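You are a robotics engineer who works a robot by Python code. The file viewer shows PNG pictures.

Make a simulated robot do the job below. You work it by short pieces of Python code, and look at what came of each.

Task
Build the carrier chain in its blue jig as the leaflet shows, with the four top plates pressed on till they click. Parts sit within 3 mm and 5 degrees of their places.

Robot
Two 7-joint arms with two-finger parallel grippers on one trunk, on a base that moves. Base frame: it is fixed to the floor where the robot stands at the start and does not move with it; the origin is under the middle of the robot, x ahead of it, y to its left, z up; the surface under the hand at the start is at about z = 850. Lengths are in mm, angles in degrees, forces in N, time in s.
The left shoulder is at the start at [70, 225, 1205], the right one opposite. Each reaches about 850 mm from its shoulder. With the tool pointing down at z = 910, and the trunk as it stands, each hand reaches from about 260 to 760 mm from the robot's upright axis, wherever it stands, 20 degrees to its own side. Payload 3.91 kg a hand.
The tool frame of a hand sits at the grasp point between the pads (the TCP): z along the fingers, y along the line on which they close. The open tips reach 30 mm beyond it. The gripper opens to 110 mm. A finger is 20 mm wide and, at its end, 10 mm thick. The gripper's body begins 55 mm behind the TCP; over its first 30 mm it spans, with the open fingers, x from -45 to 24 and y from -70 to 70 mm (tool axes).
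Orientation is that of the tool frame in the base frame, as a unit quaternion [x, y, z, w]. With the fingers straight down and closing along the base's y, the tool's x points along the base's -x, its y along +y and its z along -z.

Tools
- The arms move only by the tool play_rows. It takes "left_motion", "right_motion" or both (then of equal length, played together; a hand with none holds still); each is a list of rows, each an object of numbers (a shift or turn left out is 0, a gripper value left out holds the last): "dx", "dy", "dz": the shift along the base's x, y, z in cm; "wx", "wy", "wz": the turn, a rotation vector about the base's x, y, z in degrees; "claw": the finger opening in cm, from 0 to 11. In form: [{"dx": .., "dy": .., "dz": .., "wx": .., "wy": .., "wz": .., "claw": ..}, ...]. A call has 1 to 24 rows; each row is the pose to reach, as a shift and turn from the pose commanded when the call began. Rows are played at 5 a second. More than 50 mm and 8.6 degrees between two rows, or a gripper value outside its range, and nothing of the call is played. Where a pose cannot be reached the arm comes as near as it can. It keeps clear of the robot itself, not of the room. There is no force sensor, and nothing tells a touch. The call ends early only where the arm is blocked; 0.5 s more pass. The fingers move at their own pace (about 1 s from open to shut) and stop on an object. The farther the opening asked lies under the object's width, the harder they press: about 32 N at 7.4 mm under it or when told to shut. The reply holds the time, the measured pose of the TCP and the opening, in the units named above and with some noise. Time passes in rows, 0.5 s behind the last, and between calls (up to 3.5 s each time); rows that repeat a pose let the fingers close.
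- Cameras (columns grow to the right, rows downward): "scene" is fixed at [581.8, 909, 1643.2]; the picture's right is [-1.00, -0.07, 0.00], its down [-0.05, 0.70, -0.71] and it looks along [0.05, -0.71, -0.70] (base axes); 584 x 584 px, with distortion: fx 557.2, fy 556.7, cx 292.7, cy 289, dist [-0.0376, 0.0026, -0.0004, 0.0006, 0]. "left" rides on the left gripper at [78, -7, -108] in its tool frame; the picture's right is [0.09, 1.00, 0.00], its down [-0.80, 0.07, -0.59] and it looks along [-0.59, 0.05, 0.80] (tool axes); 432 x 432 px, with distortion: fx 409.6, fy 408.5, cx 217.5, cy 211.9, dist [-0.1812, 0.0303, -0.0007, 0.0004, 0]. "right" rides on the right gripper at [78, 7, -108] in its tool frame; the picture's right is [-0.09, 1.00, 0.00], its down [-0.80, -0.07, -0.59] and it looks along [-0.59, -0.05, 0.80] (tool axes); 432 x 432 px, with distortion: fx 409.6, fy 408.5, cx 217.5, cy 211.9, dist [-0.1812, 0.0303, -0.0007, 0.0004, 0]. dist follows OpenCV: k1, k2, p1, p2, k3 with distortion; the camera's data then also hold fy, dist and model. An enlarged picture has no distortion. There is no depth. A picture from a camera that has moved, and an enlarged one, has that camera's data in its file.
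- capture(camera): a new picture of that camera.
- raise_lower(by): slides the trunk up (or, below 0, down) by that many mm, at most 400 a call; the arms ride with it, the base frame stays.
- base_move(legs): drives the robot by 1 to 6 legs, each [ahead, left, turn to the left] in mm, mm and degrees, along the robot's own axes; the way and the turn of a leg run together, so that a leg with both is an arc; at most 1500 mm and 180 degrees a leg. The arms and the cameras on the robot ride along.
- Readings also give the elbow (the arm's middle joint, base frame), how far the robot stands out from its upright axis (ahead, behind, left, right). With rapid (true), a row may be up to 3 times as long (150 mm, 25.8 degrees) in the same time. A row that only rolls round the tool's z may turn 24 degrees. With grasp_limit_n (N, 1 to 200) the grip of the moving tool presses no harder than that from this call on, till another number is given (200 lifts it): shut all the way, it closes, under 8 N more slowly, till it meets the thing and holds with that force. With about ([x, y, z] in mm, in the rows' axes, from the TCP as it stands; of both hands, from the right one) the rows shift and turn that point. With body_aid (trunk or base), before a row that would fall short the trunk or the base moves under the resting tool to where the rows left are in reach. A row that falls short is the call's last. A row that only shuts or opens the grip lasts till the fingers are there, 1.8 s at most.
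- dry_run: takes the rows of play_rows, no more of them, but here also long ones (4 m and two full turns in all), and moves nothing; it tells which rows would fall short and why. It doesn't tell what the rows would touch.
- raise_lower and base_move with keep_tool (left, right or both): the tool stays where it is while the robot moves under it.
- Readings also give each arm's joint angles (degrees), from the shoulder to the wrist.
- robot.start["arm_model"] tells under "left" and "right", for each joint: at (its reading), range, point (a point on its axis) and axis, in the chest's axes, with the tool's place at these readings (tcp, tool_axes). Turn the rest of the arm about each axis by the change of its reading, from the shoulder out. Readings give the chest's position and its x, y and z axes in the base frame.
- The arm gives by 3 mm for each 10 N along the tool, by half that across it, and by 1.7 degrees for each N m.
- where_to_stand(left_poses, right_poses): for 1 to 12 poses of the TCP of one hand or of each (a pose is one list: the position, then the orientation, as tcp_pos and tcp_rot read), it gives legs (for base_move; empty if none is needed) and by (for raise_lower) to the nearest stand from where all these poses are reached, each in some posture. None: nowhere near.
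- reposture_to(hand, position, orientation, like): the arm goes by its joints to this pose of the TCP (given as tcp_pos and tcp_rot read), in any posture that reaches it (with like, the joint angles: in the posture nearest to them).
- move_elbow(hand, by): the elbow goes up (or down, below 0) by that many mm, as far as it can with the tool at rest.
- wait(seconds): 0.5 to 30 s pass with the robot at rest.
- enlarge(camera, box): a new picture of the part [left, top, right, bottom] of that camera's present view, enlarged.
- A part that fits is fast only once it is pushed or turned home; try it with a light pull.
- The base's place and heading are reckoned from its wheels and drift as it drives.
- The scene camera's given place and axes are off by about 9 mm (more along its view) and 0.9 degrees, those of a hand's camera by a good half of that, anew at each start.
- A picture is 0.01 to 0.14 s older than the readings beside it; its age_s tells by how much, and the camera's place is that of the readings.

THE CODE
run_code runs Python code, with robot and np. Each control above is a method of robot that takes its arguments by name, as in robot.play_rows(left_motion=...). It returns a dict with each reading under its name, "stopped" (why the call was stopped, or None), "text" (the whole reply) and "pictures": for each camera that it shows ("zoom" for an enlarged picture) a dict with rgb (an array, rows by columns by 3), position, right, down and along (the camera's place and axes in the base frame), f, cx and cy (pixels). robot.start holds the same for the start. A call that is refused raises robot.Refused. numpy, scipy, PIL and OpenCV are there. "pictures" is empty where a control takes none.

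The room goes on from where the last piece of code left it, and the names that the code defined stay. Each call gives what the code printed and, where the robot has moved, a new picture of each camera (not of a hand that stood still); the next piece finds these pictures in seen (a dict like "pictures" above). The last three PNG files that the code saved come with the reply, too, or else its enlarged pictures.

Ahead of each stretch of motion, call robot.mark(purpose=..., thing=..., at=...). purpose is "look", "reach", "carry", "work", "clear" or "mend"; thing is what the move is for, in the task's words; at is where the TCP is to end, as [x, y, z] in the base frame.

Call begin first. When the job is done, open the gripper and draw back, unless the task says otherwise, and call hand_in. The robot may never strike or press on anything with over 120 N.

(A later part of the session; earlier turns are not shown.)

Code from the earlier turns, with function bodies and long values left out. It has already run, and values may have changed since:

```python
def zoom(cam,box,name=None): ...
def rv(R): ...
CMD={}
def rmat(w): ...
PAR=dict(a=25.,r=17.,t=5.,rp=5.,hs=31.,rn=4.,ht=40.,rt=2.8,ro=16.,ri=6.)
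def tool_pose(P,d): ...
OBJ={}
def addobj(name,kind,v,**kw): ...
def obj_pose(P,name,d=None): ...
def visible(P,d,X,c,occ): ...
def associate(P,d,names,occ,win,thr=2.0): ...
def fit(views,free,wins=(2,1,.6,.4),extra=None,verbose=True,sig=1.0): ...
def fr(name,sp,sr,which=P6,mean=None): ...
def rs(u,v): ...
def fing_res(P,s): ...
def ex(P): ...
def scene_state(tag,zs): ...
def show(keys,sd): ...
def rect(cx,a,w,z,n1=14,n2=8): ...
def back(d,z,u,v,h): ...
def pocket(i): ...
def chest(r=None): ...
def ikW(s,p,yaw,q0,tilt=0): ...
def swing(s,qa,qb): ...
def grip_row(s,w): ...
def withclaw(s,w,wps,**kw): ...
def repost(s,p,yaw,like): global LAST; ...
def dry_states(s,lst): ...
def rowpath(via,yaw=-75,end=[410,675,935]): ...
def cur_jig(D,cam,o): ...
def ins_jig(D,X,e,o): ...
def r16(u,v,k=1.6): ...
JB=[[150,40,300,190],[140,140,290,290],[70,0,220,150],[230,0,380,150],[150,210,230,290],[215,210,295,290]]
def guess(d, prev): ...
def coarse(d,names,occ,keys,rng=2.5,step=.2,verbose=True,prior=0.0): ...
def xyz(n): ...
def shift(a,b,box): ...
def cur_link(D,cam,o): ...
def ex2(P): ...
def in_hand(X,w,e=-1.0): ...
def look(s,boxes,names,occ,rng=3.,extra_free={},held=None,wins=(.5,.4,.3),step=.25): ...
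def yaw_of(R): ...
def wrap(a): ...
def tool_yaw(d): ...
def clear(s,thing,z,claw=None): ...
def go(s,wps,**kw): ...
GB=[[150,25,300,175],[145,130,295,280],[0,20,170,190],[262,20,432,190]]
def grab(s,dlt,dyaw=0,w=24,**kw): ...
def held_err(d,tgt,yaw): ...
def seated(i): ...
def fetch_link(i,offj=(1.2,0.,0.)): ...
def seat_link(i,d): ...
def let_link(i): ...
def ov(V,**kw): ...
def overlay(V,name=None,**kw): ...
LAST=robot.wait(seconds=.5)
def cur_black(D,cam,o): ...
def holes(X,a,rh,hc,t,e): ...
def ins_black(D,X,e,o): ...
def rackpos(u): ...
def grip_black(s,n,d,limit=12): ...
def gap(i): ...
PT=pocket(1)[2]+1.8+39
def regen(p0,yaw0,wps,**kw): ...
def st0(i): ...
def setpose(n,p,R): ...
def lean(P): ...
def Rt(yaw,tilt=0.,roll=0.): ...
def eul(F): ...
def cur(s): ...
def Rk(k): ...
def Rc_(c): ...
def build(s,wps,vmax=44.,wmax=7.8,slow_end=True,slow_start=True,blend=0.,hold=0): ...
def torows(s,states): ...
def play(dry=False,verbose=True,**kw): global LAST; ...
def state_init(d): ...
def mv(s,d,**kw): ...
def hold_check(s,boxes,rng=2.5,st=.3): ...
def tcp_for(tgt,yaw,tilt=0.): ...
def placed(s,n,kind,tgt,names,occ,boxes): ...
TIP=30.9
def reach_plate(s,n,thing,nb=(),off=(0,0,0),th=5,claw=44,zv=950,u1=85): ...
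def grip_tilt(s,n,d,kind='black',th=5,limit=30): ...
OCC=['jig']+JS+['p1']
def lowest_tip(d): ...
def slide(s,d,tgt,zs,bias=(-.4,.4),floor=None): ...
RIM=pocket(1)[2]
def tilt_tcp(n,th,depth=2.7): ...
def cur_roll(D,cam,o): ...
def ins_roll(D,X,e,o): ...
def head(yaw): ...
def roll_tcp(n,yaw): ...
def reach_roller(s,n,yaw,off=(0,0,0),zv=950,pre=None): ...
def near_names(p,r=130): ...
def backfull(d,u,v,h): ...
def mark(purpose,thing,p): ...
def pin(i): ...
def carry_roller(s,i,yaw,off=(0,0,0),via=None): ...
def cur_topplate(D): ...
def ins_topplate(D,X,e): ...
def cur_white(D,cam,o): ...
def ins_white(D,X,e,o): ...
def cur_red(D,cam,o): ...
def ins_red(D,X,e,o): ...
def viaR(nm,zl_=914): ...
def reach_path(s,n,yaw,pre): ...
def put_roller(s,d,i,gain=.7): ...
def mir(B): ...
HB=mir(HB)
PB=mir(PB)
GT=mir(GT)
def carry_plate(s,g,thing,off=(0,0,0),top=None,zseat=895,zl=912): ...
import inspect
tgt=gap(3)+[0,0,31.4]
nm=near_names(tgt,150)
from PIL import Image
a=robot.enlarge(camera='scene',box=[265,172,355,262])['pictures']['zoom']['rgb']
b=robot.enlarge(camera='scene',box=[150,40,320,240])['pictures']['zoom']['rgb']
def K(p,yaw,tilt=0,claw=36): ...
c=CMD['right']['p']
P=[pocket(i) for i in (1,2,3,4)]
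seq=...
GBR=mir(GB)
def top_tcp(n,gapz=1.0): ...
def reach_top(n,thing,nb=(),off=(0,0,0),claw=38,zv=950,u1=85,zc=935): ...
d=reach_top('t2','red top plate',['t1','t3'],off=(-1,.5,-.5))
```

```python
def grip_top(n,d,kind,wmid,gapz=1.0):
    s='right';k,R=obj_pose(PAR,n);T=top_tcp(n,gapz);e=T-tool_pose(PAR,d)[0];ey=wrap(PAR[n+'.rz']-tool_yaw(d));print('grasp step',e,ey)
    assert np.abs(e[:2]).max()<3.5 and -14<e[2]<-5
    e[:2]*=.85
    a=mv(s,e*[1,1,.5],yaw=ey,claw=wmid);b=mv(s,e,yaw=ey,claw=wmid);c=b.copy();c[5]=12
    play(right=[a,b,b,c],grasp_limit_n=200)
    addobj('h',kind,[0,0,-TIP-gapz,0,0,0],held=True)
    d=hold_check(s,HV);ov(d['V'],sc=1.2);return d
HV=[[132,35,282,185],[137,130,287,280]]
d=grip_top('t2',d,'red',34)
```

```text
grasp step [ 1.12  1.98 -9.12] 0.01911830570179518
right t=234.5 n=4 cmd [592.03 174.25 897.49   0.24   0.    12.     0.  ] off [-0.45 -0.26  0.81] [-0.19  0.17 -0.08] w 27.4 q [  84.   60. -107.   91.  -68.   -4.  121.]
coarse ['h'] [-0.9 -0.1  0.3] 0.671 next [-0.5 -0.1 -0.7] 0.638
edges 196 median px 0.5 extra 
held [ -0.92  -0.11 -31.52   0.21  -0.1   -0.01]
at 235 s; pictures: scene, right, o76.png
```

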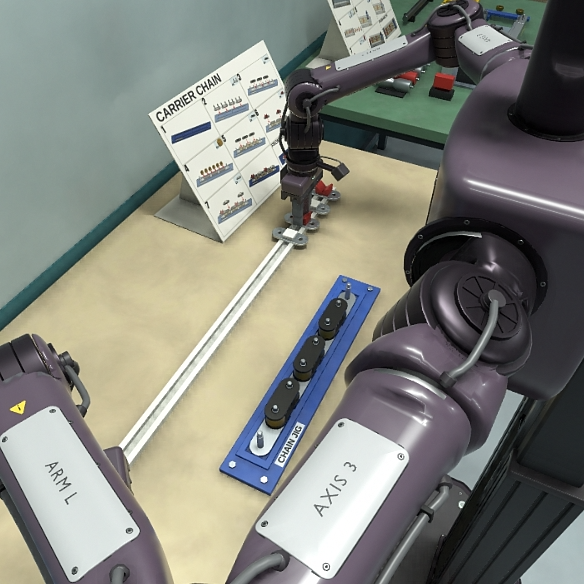

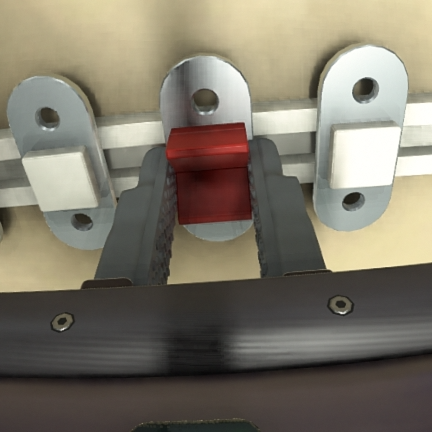

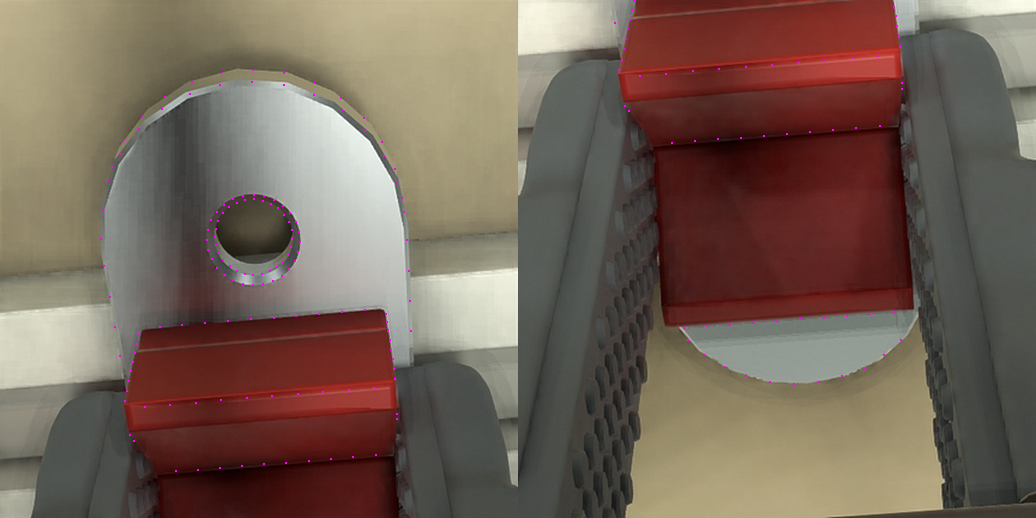

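```python
VB=[[132,35,282,185],[137,130,287,280],[212,0,362,150],[52,0,202,150],[132,0,282,150]]
def carry_top(g,thing,off=(0,0,0),vmax=34):
    s='right';yw=90.15;top=PT+9
    T=tcp_for([g[0],g[1],top],yw,0)+off;mark('carry',thing,[T[0],T[1],T[2]-top+RIM+37.5]);c=CMD[s]['p'];v=T-c
    go(s,[dict(p=[c[0]-3,c[1],920],blend=10),dict(p=[510,c[1]+min(70,.25*v[1]),924],yaw=yw*.22,blend=30),dict(p=[482,T[1]-min(70,.25*v[1]),938],yaw=yw*.72,blend=35),dict(p=[450,T[1]-8,T[2]+7],yaw=yw*.93,blend=15),dict(p=[T[0]+5,T[1],T[2]+7],yaw=yw*.995,blend=4),dict(p=T,yaw=yw)],vmax=vmax,wmax=7.5)
    if LAST[s+'_gripper_width']<CMD[s]['claw']+6: raise RuntimeError('lost it')
    nm=near_names(g,150);d=look(s,VB,nm,['h']+nm,held='h')
    e=held_err(d,g,PAR['jig.rz']);print(e,'tilt',rv(obj_pose(PAR,'h',d)[1]@rmat([0,0,-yw])));ov(d['V'],sc=1.3,cols=3);return d
d=carry_top(pocket(1),'red top plate',off=(1.5,-.3,-1.5))
```

```text
right t=239.1 n=20 cmd [410.93 672.66 943.72  90.15   0.    12.     0.  ] off [-1.25  0.13 -0.36] [ 0.04  0.04 -0.16] w 27.4 q [  95.  -18. -109.   92.  -69.    4.  110.]
coarse ['h'] [-0.15 -0.    0.3 ] 0.743 next [ 0.3 -0.  -0.6] 0.708
coarse ['jig', 'j1', 'j2', 'p1', 'p2', 'q2', 'q3', 'q4', 's1', 's2'] [ 0.   -0.75  0.5 ] 0.703 next [ 0.  -1.   1.5] 0.691
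edges 775 median px 0.37 extra 
R102 corr [-0.11 -0.92  1.15 -0.01  0.01  0.  ] true-cmd [-1.36 -0.79  0.79] held [ -1.13  -0.11 -31.     0.26  -0.17  -0.11]
(array([ -0.11,   1.28, -49.61]), np.float64(0.2849039341636086)) tilt [ 0.2   0.31 -0.27]
at 239 s; pictures: scene, right, o77.png
```

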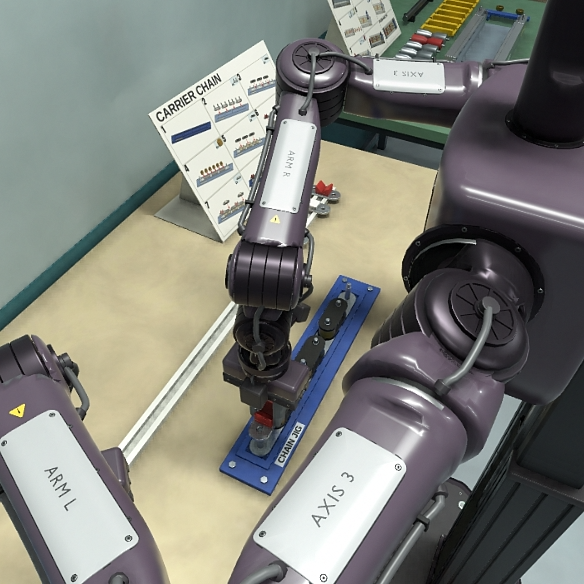

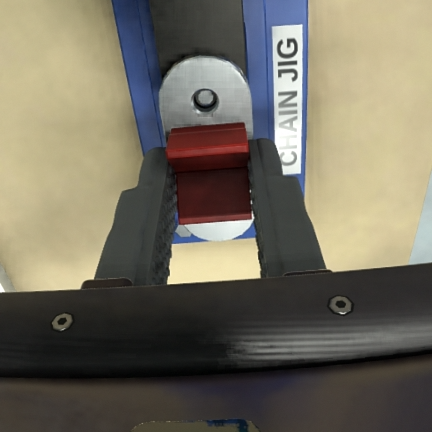

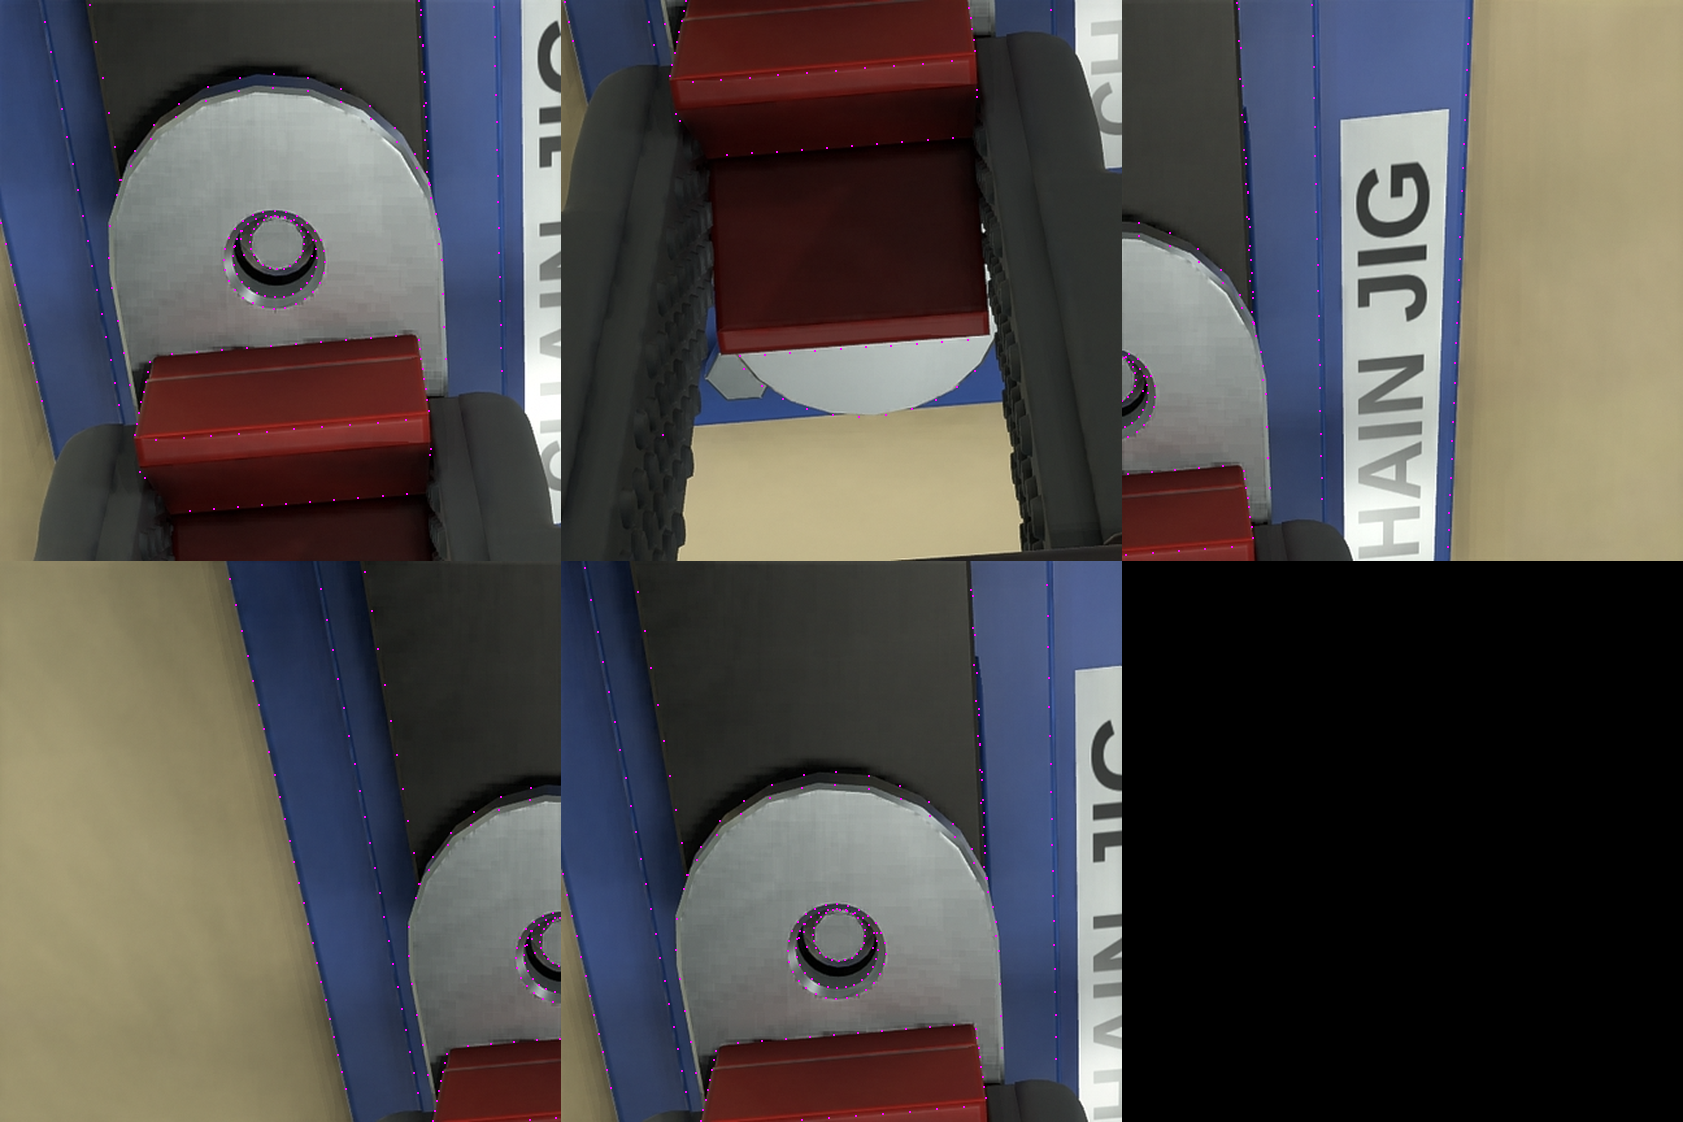

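```python
tgt=pocket(1)+[0,0,37.5]
r=slide('right',d,tgt+[0,0,.3],(-1,-3,-5.5,-8.5),bias=(0,-.1))
def top_check(tgt,link,sel=(0,1,2)):
    nm=near_names(tgt,150);d=look('right',VB,nm,['h']+nm,held='h')
    print('err',held_err(d,tgt,PAR['jig.rz']),'tilt',rv(obj_pose(PAR,'h',d)[1]@rmat([0,0,-90.15])));ov(d['V'],sc=1.3,cols=3,sel=list(sel));return d
d=top_check(tgt,'j1')
a=robot.enlarge(camera='scene',box=[235,390,305,460])['pictures']['zoom']['rgb'];Image.fromarray(a).resize((1000,1000),Image.LANCZOS).save('za.png')
```

```text
slide [-0.11  1.18  0.  ] -11.606860605808539
right t=240.5 n=5 cmd [410.82 673.84 932.11  90.43   0.    12.     0.  ] off [-1.27  0.68  1.15] [-0.08  0.01 -0.03] w 27.4 q [  94.  -19. -110.   91.  -68.    3.  110.]
coarse ['h'] [-0.   -0.   -0.15] 0.745 next [-0.3 -0.   0.9] 0.718
coarse ['jig', 'j1', 'j2', 'p1', 'p2', 'q2', 'q3', 'q4', 's1', 's2'] [ 0.   -1.25  1.5 ] 0.695 next [ 0.25 -1.    0.5 ] 0.688
edges 761 median px 0.38 extra 
R103 corr [ 0.03 -1.23  1.32 -0.01 -0.01  0.02] true-cmd [-1.25 -0.55  2.46] held [ -1.17  -0.11 -30.94   0.3   -0.19  -0.12]
err (array([-0.15, -0.03, -2.23]), np.float64(-0.1469868382477415)) tilt [0.1  0.3  0.16]
at 241 s; pictures: scene, right, o78.png, za.png
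```

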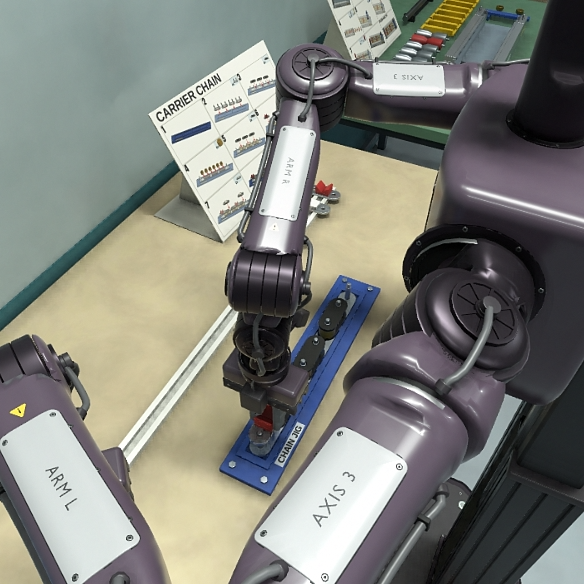

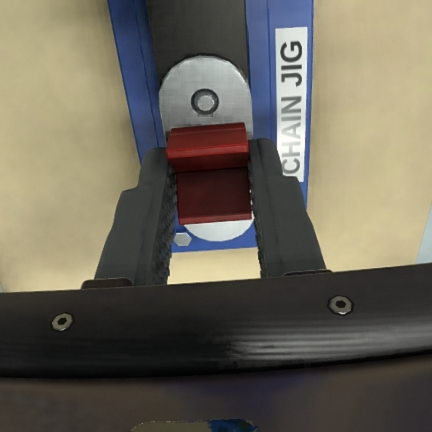

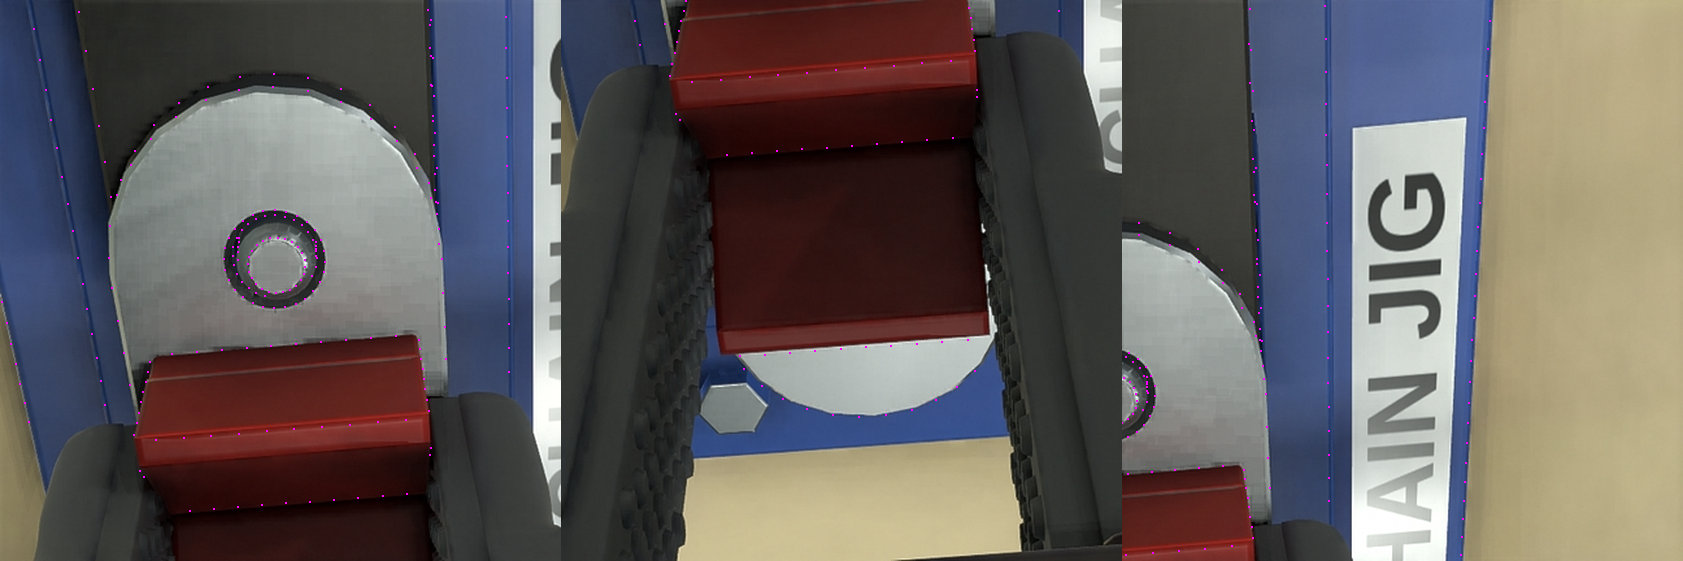

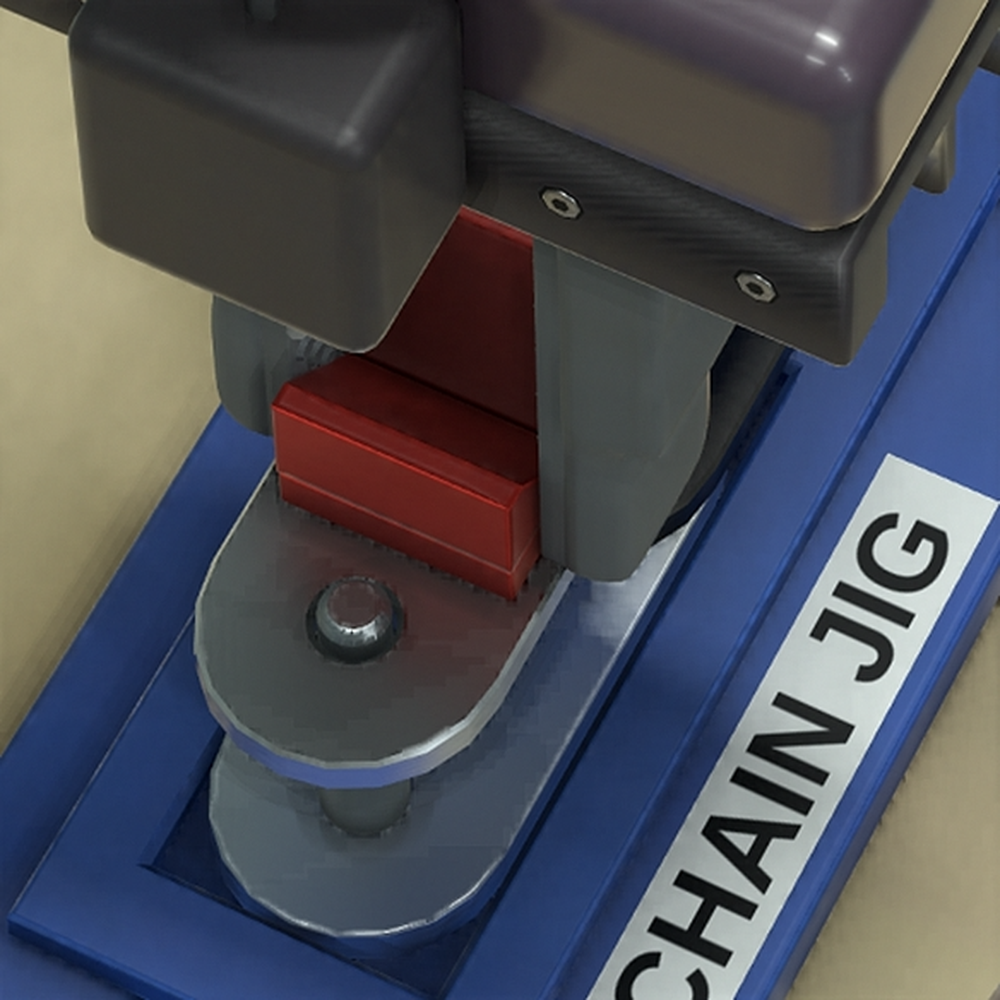

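```python
c=CMD['right']['p'].copy();c0=c.copy()
mark('work','red top plate',[c[0],c[1],tgt[2]+31])
r=play(right=[mv('right',[0,0,z]) for z in(-3,-6,-9,-9)])
d=top_check(tgt,'j1')
a=robot.enlarge(camera='scene',box=[235,390,305,460])['pictures']['zoom']['rgb'];Image.fromarray(a).resize((1000,1000),Image.LANCZOS).save('za.png')
```

```text
right t=241.4 n=4 cmd [410.82 673.84 923.11  90.43   0.    12.     0.  ] off [-0.2   0.36  8.57] [-0.13 -0.07  0.04] w 27.4 q [  94.  -19. -111.   90.  -68.    3.  109.]
coarse ['h'] [-0. -0. -0.] 0.743 next [ 0.45 -0.   -0.9 ] 0.71
coarse ['jig', 'j1', 'j2', 'p1', 'p2', 'q2', 'q3', 'q4', 's1', 's2'] [-1.   -0.75  1.  ] 0.679 next [-1.   -1.25  2.  ] 0.661
edges 761 median px 0.41 extra 
R104 corr [-1.04 -0.88  0.98 -0.02 -0.05 -0.01] true-cmd [-1.25 -0.52  9.55] held [ -1.25  -0.05 -30.63   0.29  -0.23   0.03]
err (array([-0.15,  0.04, -0.63]), np.float64(-0.3298239810010841)) tilt [0.08 0.17 0.34]
at 241 s; pictures: scene, o79.png, za.png
```

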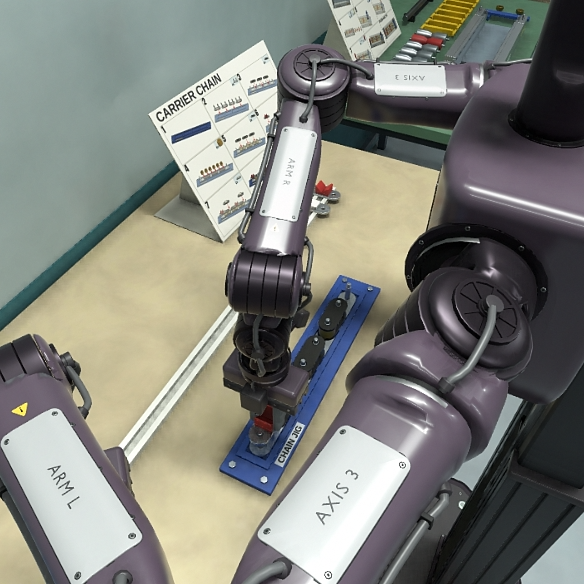

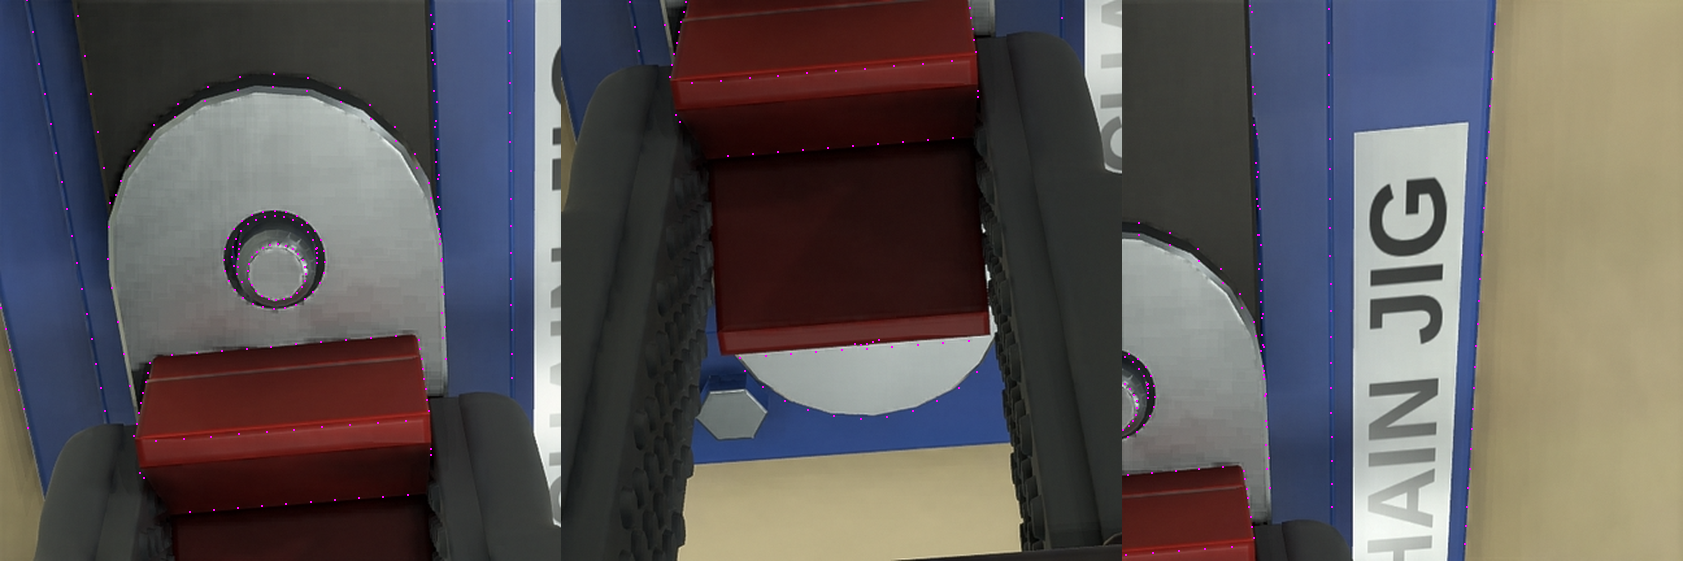

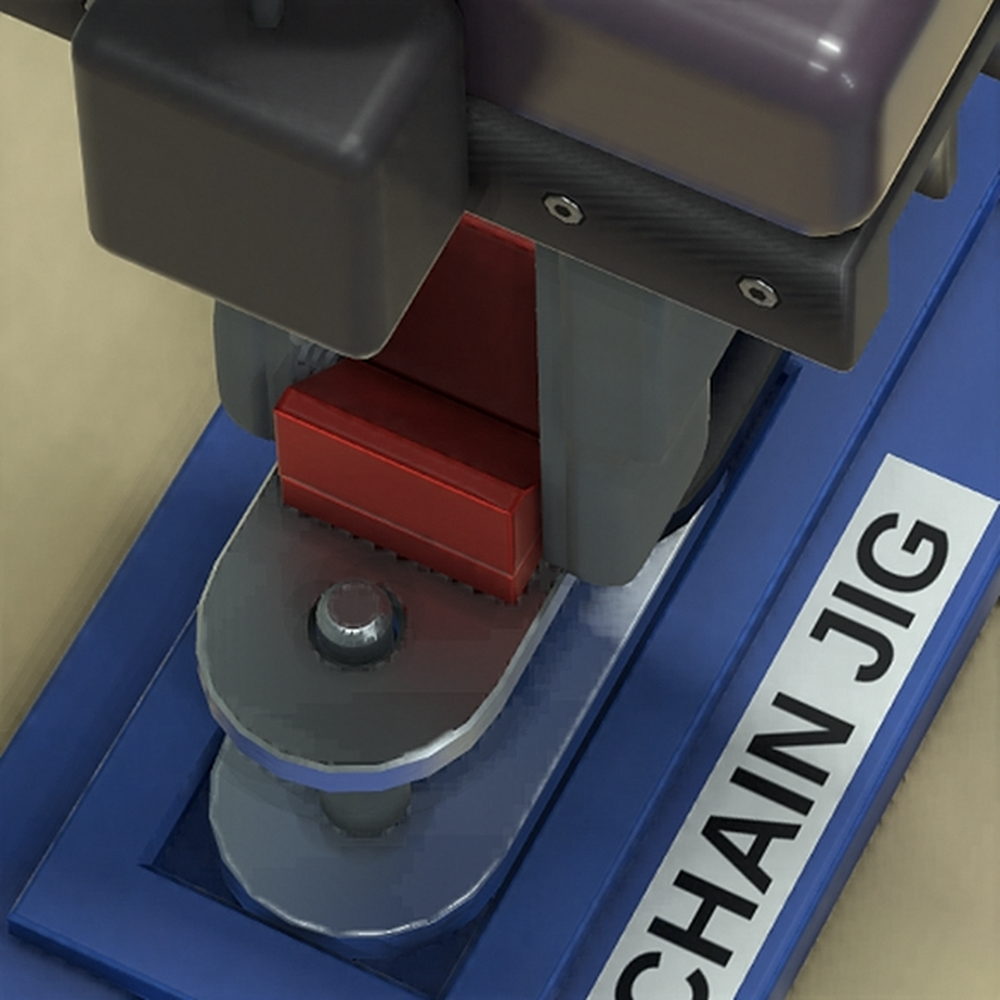

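```python
d1=d;a1=a
r=play(right=[mv('right',[0,0,z]) for z in(-2,-4,-4)])
d=top_check(tgt,'j1')
a=robot.enlarge(camera='scene',box=[235,390,305,460])['pictures']['zoom']['rgb']
z1=[zoom('right',[180,75,230,125])]
Image.fromarray(np.hstack([a1,a])).resize((1600,800),Image.LANCZOS).save('za.png')
import cv2
def shiftpx(A,B,box):
    x0,y0,x1,y1=box;g=lambda I:cv2.cvtColor(np.ascontiguousarray(I).astype(np.uint8),cv2.COLOR_RGB2GRAY).astype(np.float32)
    W=np.eye(2,3,dtype=np.float32);W[:,2]=x0,y0
    cc,W=cv2.findTransformECC(g(A)[y0:y1,x0:x1],g(B),W,cv2.MOTION_TRANSLATION,(3,100,1e-5),None,3)
    return np.round(W[:,2]-[x0,y0],2),round(cc,3)
sc=a.shape[0]/1000
for nm_,b in dict(red=(265,370,540,590),label=(800,470,980,700),pin=(330,580,385,635),link=(230,860,460,945)).items():
    print(nm_,shiftpx(a1,a,[int(v*sc) for v in b]),a.shape)
```

```text
right t=242.1 n=3 cmd [410.82 673.84 919.11  90.43   0.    12.     0.  ] off [-0.73  1.09 12.22] [-0.01  0.01  0.06] w 27.6 q [  93.  -19. -111.   90.  -68.    3.  109.]
coarse ['h'] [-0.15 -0.    0.75] 0.737 next [ 0.3  -0.   -0.15] 0.707
coarse ['jig', 'j1', 'j2', 'p1', 'p2', 'q2', 'q3', 'q4', 's1', 's2'] [-0.5 -1.5  0.5] 0.669 next [-0.5  -1.25 -0.5 ] 0.646
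edges 710 median px 0.36 extra 
R105 corr [-0.56 -1.58  0.63 -0.01 -0.03  0.01] true-cmd [-1.29 -0.49 12.84] held [ -1.56  -0.04 -29.24   0.28  -0.26   0.13]
err (array([-0.06,  0.26, -1.32]), np.float64(-0.4692145348544443)) tilt [0.24 0.26 0.48]
red (array([-0.53,  0.03]), 0.988) (584, 584, 3)
label (array([-0.01,  0.01]), 1.0) (584, 584, 3)
pin (array([-0.07, -0.08]), 0.992) (584, 584, 3)
link (array([-0.2 , -0.05]), 0.997) (584, 584, 3)
at 242 s; pictures: scene, o80.png, za.png
```

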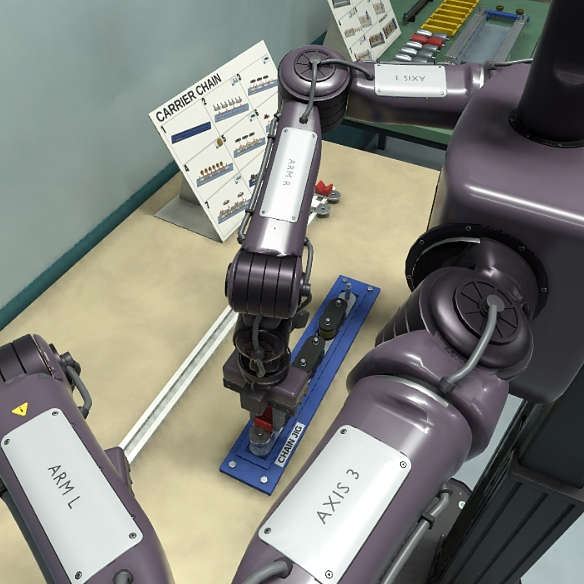

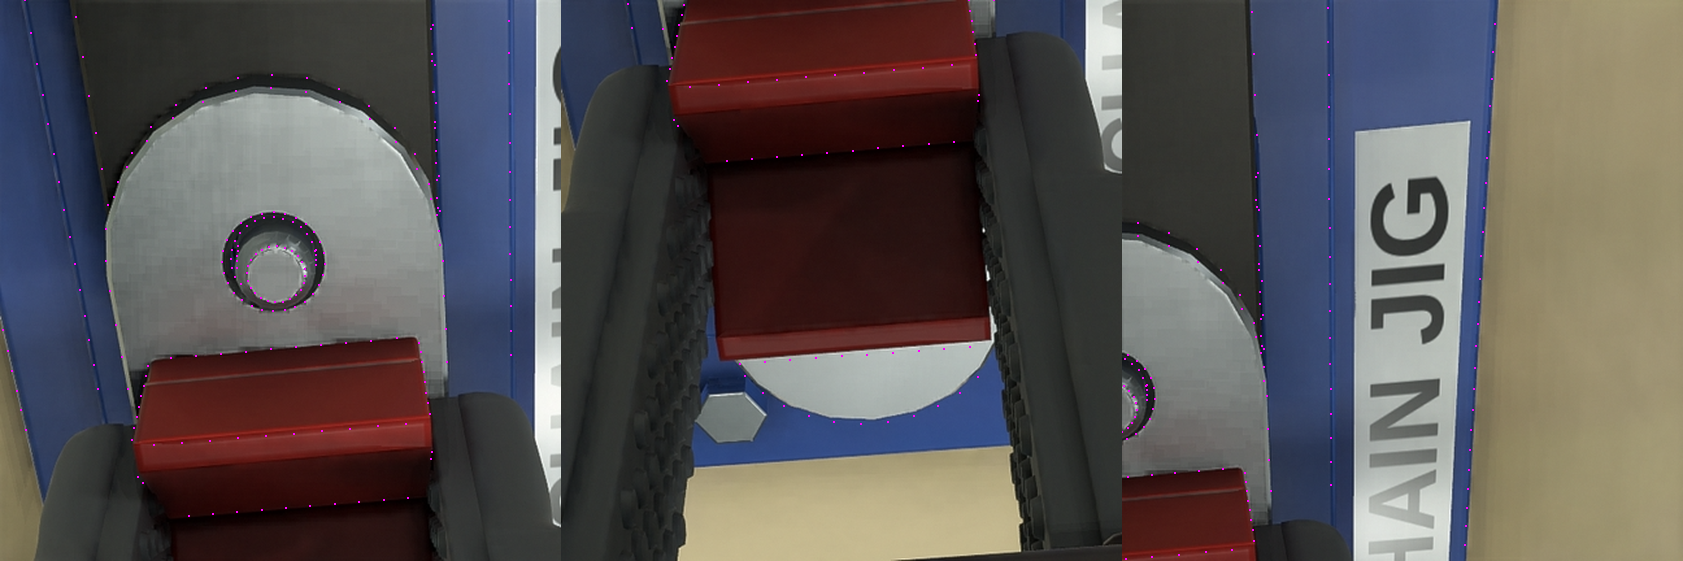

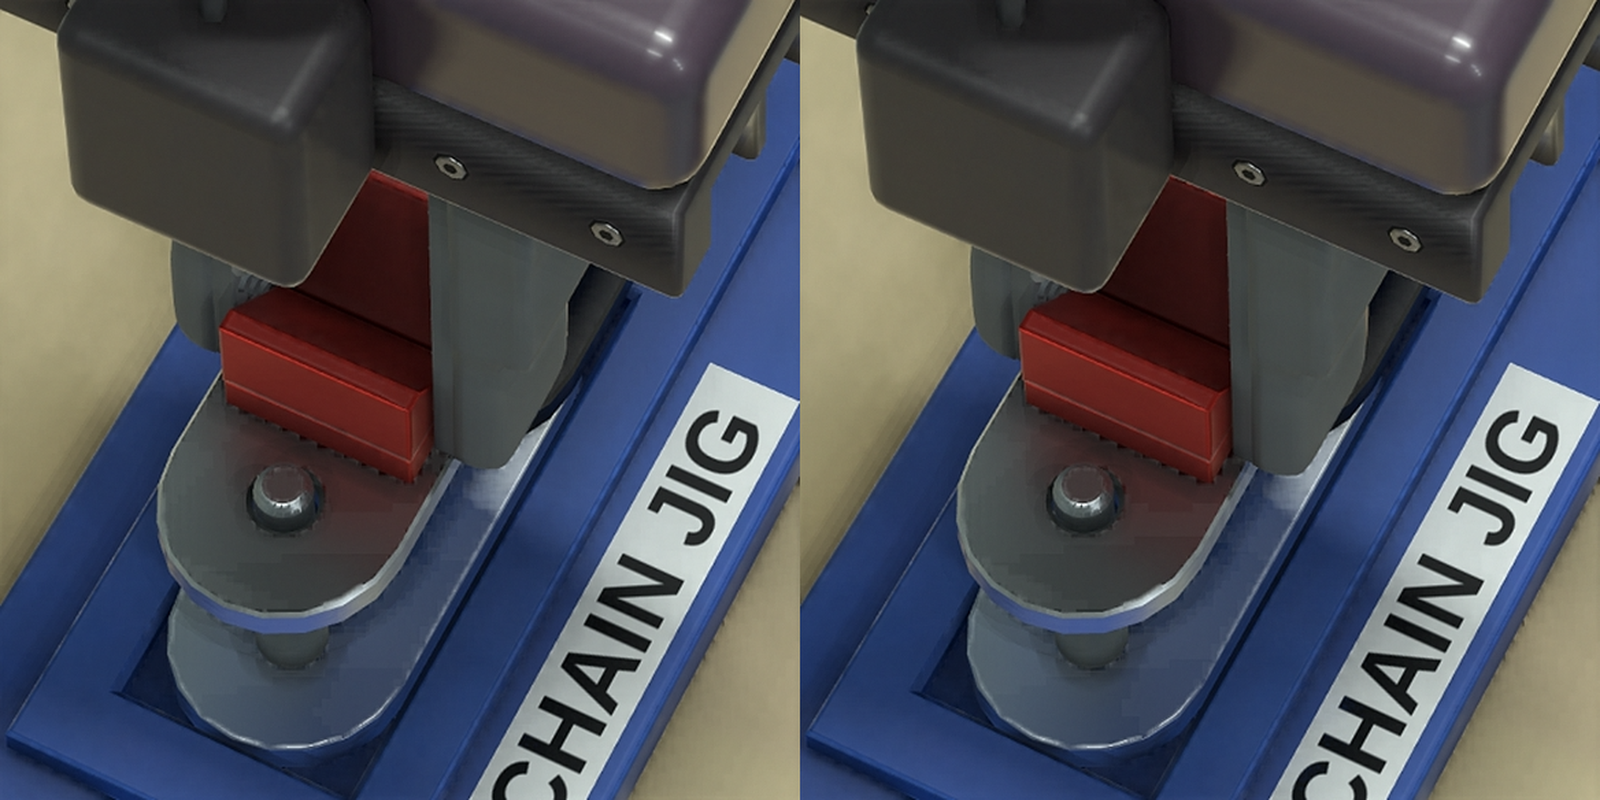

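```python
a2=a;zc=CMD['right']['p'][2]
r=play(right=[mv('right',[0,0,z-zc]) for z in(925,930.5,933,934,934)])
a=robot.enlarge(camera='scene',box=[235,390,305,460])['pictures']['zoom']['rgb']
Image.fromarray(np.hstack([a2,a])).resize((1600,800),Image.LANCZOS).save('za.png')
for nm_,b in dict(red=(265,370,540,590),label=(800,470,980,700),pin=(330,580,385,635),link=(230,860,460,945)).items():
    try:print(nm_,shiftpx(a2,a,[int(v*sc) for v in b]))
    except Exception as e:print(nm_,'fail')
zz=robot.enlarge(camera='right',box=[132,35,282,185])['pictures']['zoom']['rgb'];Image.fromarray(zz).resize((700,700),Image.LANCZOS).save('zb.png')
```

```text
right t=243.4 n=5 cmd [410.82 673.84 934.    90.43   0.    12.     0.  ] off [-0.78 -0.17 -1.08] [0.19 0.18 0.14] w 27.3 q [  94.  -19. -111.   91.  -67.    3.  110.]
red (array([ 0.74, -7.88]), 0.986)
label (array([ 0.01, -0.  ]), 1.0)
pin (array([ -1.18, -31.52]), 0.595)
link (array([ 0.77, -6.24]), 0.923)
at 243 s; pictures: scene, za.png, zb.png
```

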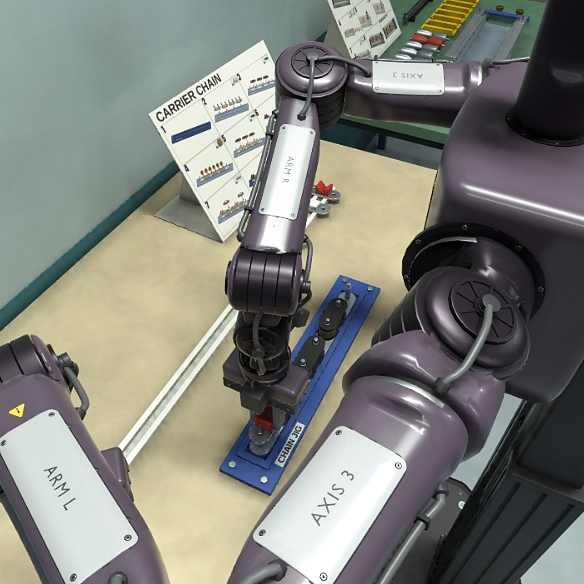

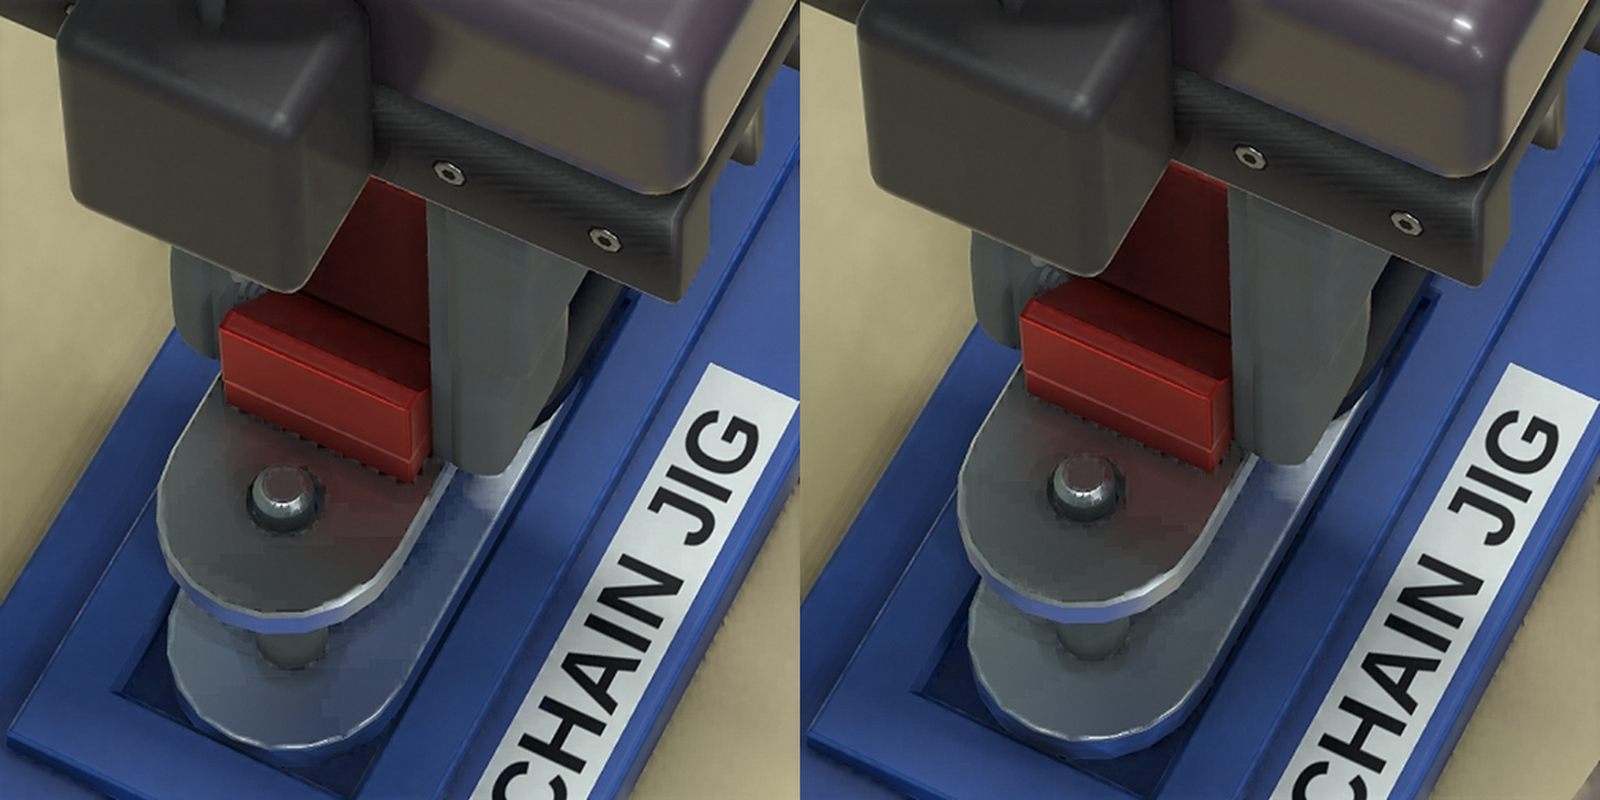

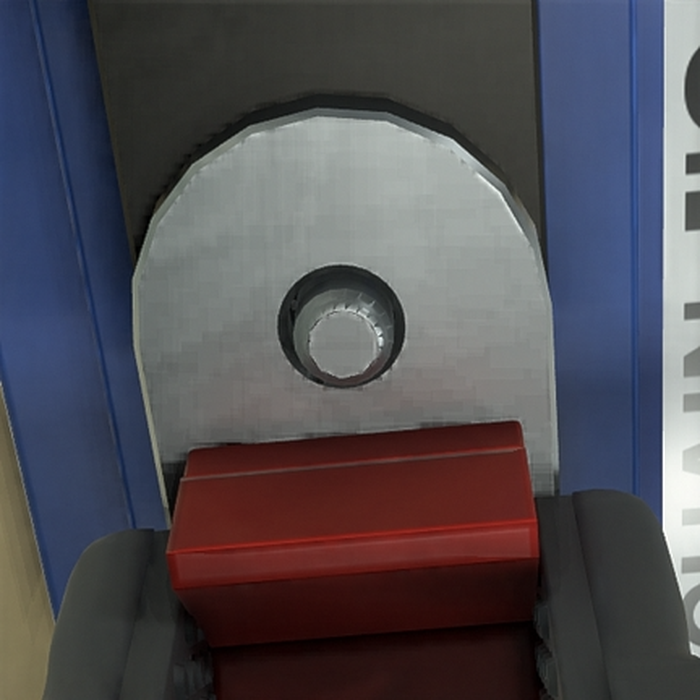

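```python
zc=CMD['right']['p'][2]
r=play(right=[mv('right',[0,0,z-zc]) for z in(932,930.8,930.8)])
mark('clear','red top plate',[*CMD['right']['p'][:2],962])
r=play(right=[grip_row('right',38)])
nm=near_names(tgt,150)
d=placed('right','v1','red',tgt,nm,nm,VB);OCC.append('v1')
a=robot.enlarge(camera='scene',box=[235,390,305,460])['pictures']['zoom']['rgb']
Image.fromarray(np.hstack([a2,a])).resize((1600,800),Image.LANCZOS).save('za.png')
for nm_,b in dict(red=(265,370,520,590),label=(800,470,980,700),link=(230,860,460,945)).items():
    try:print(nm_,shiftpx(a2,a,[int(v*sc) for v in b]))
    except Exception as e:print(nm_,'fail')
```

```text
right t=244.3 n=3 cmd [410.82 673.84 930.8   90.43   0.    12.     0.  ] off [-0.82  0.14  0.37] [0.08 0.06 0.13] w 27.3 q [  94.  -19. -111.   91.  -67.    3.  110.]
right t=245.1 n=1 cmd [410.82 673.84 930.8   90.43   0.    38.     0.  ] off [-1.26  0.66  1.4 ] [0.01 0.17 0.01] w 37.6 q [  94.  -19. -111.   91.  -67.    3.  110.]
coarse ['jig', 'j1', 'j2', 'p1', 'p2', 'q2', 'q3', 'q4', 's1', 's2'] [ 0.5 -1.5  0. ] 0.662 next [ 0.5  -2.25  0.75] 0.64
edges 291 median px 0.43 extra 
R106 corr [ 0.62 -1.3  -0.28 -0.01  0.02 -0.01] true-cmd [-0.65 -0.64  1.11]
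coarse ['v1'] [-0.15  0.15 -0.15] 0.759 next [-0.15 -0.3   0.9 ] 0.734
edges 478 median px 0.43 extra 
seat v1 [-0.12  0.13 -0.03] [-0.16 -0.29 90.25]
red (array([2.81, 0.52]), 0.925)
label (array([0., 0.]), 1.0)
link (array([2.26, 0.7 ]), 0.989)
at 245 s; pictures: scene, right, o81.png, za.png
```

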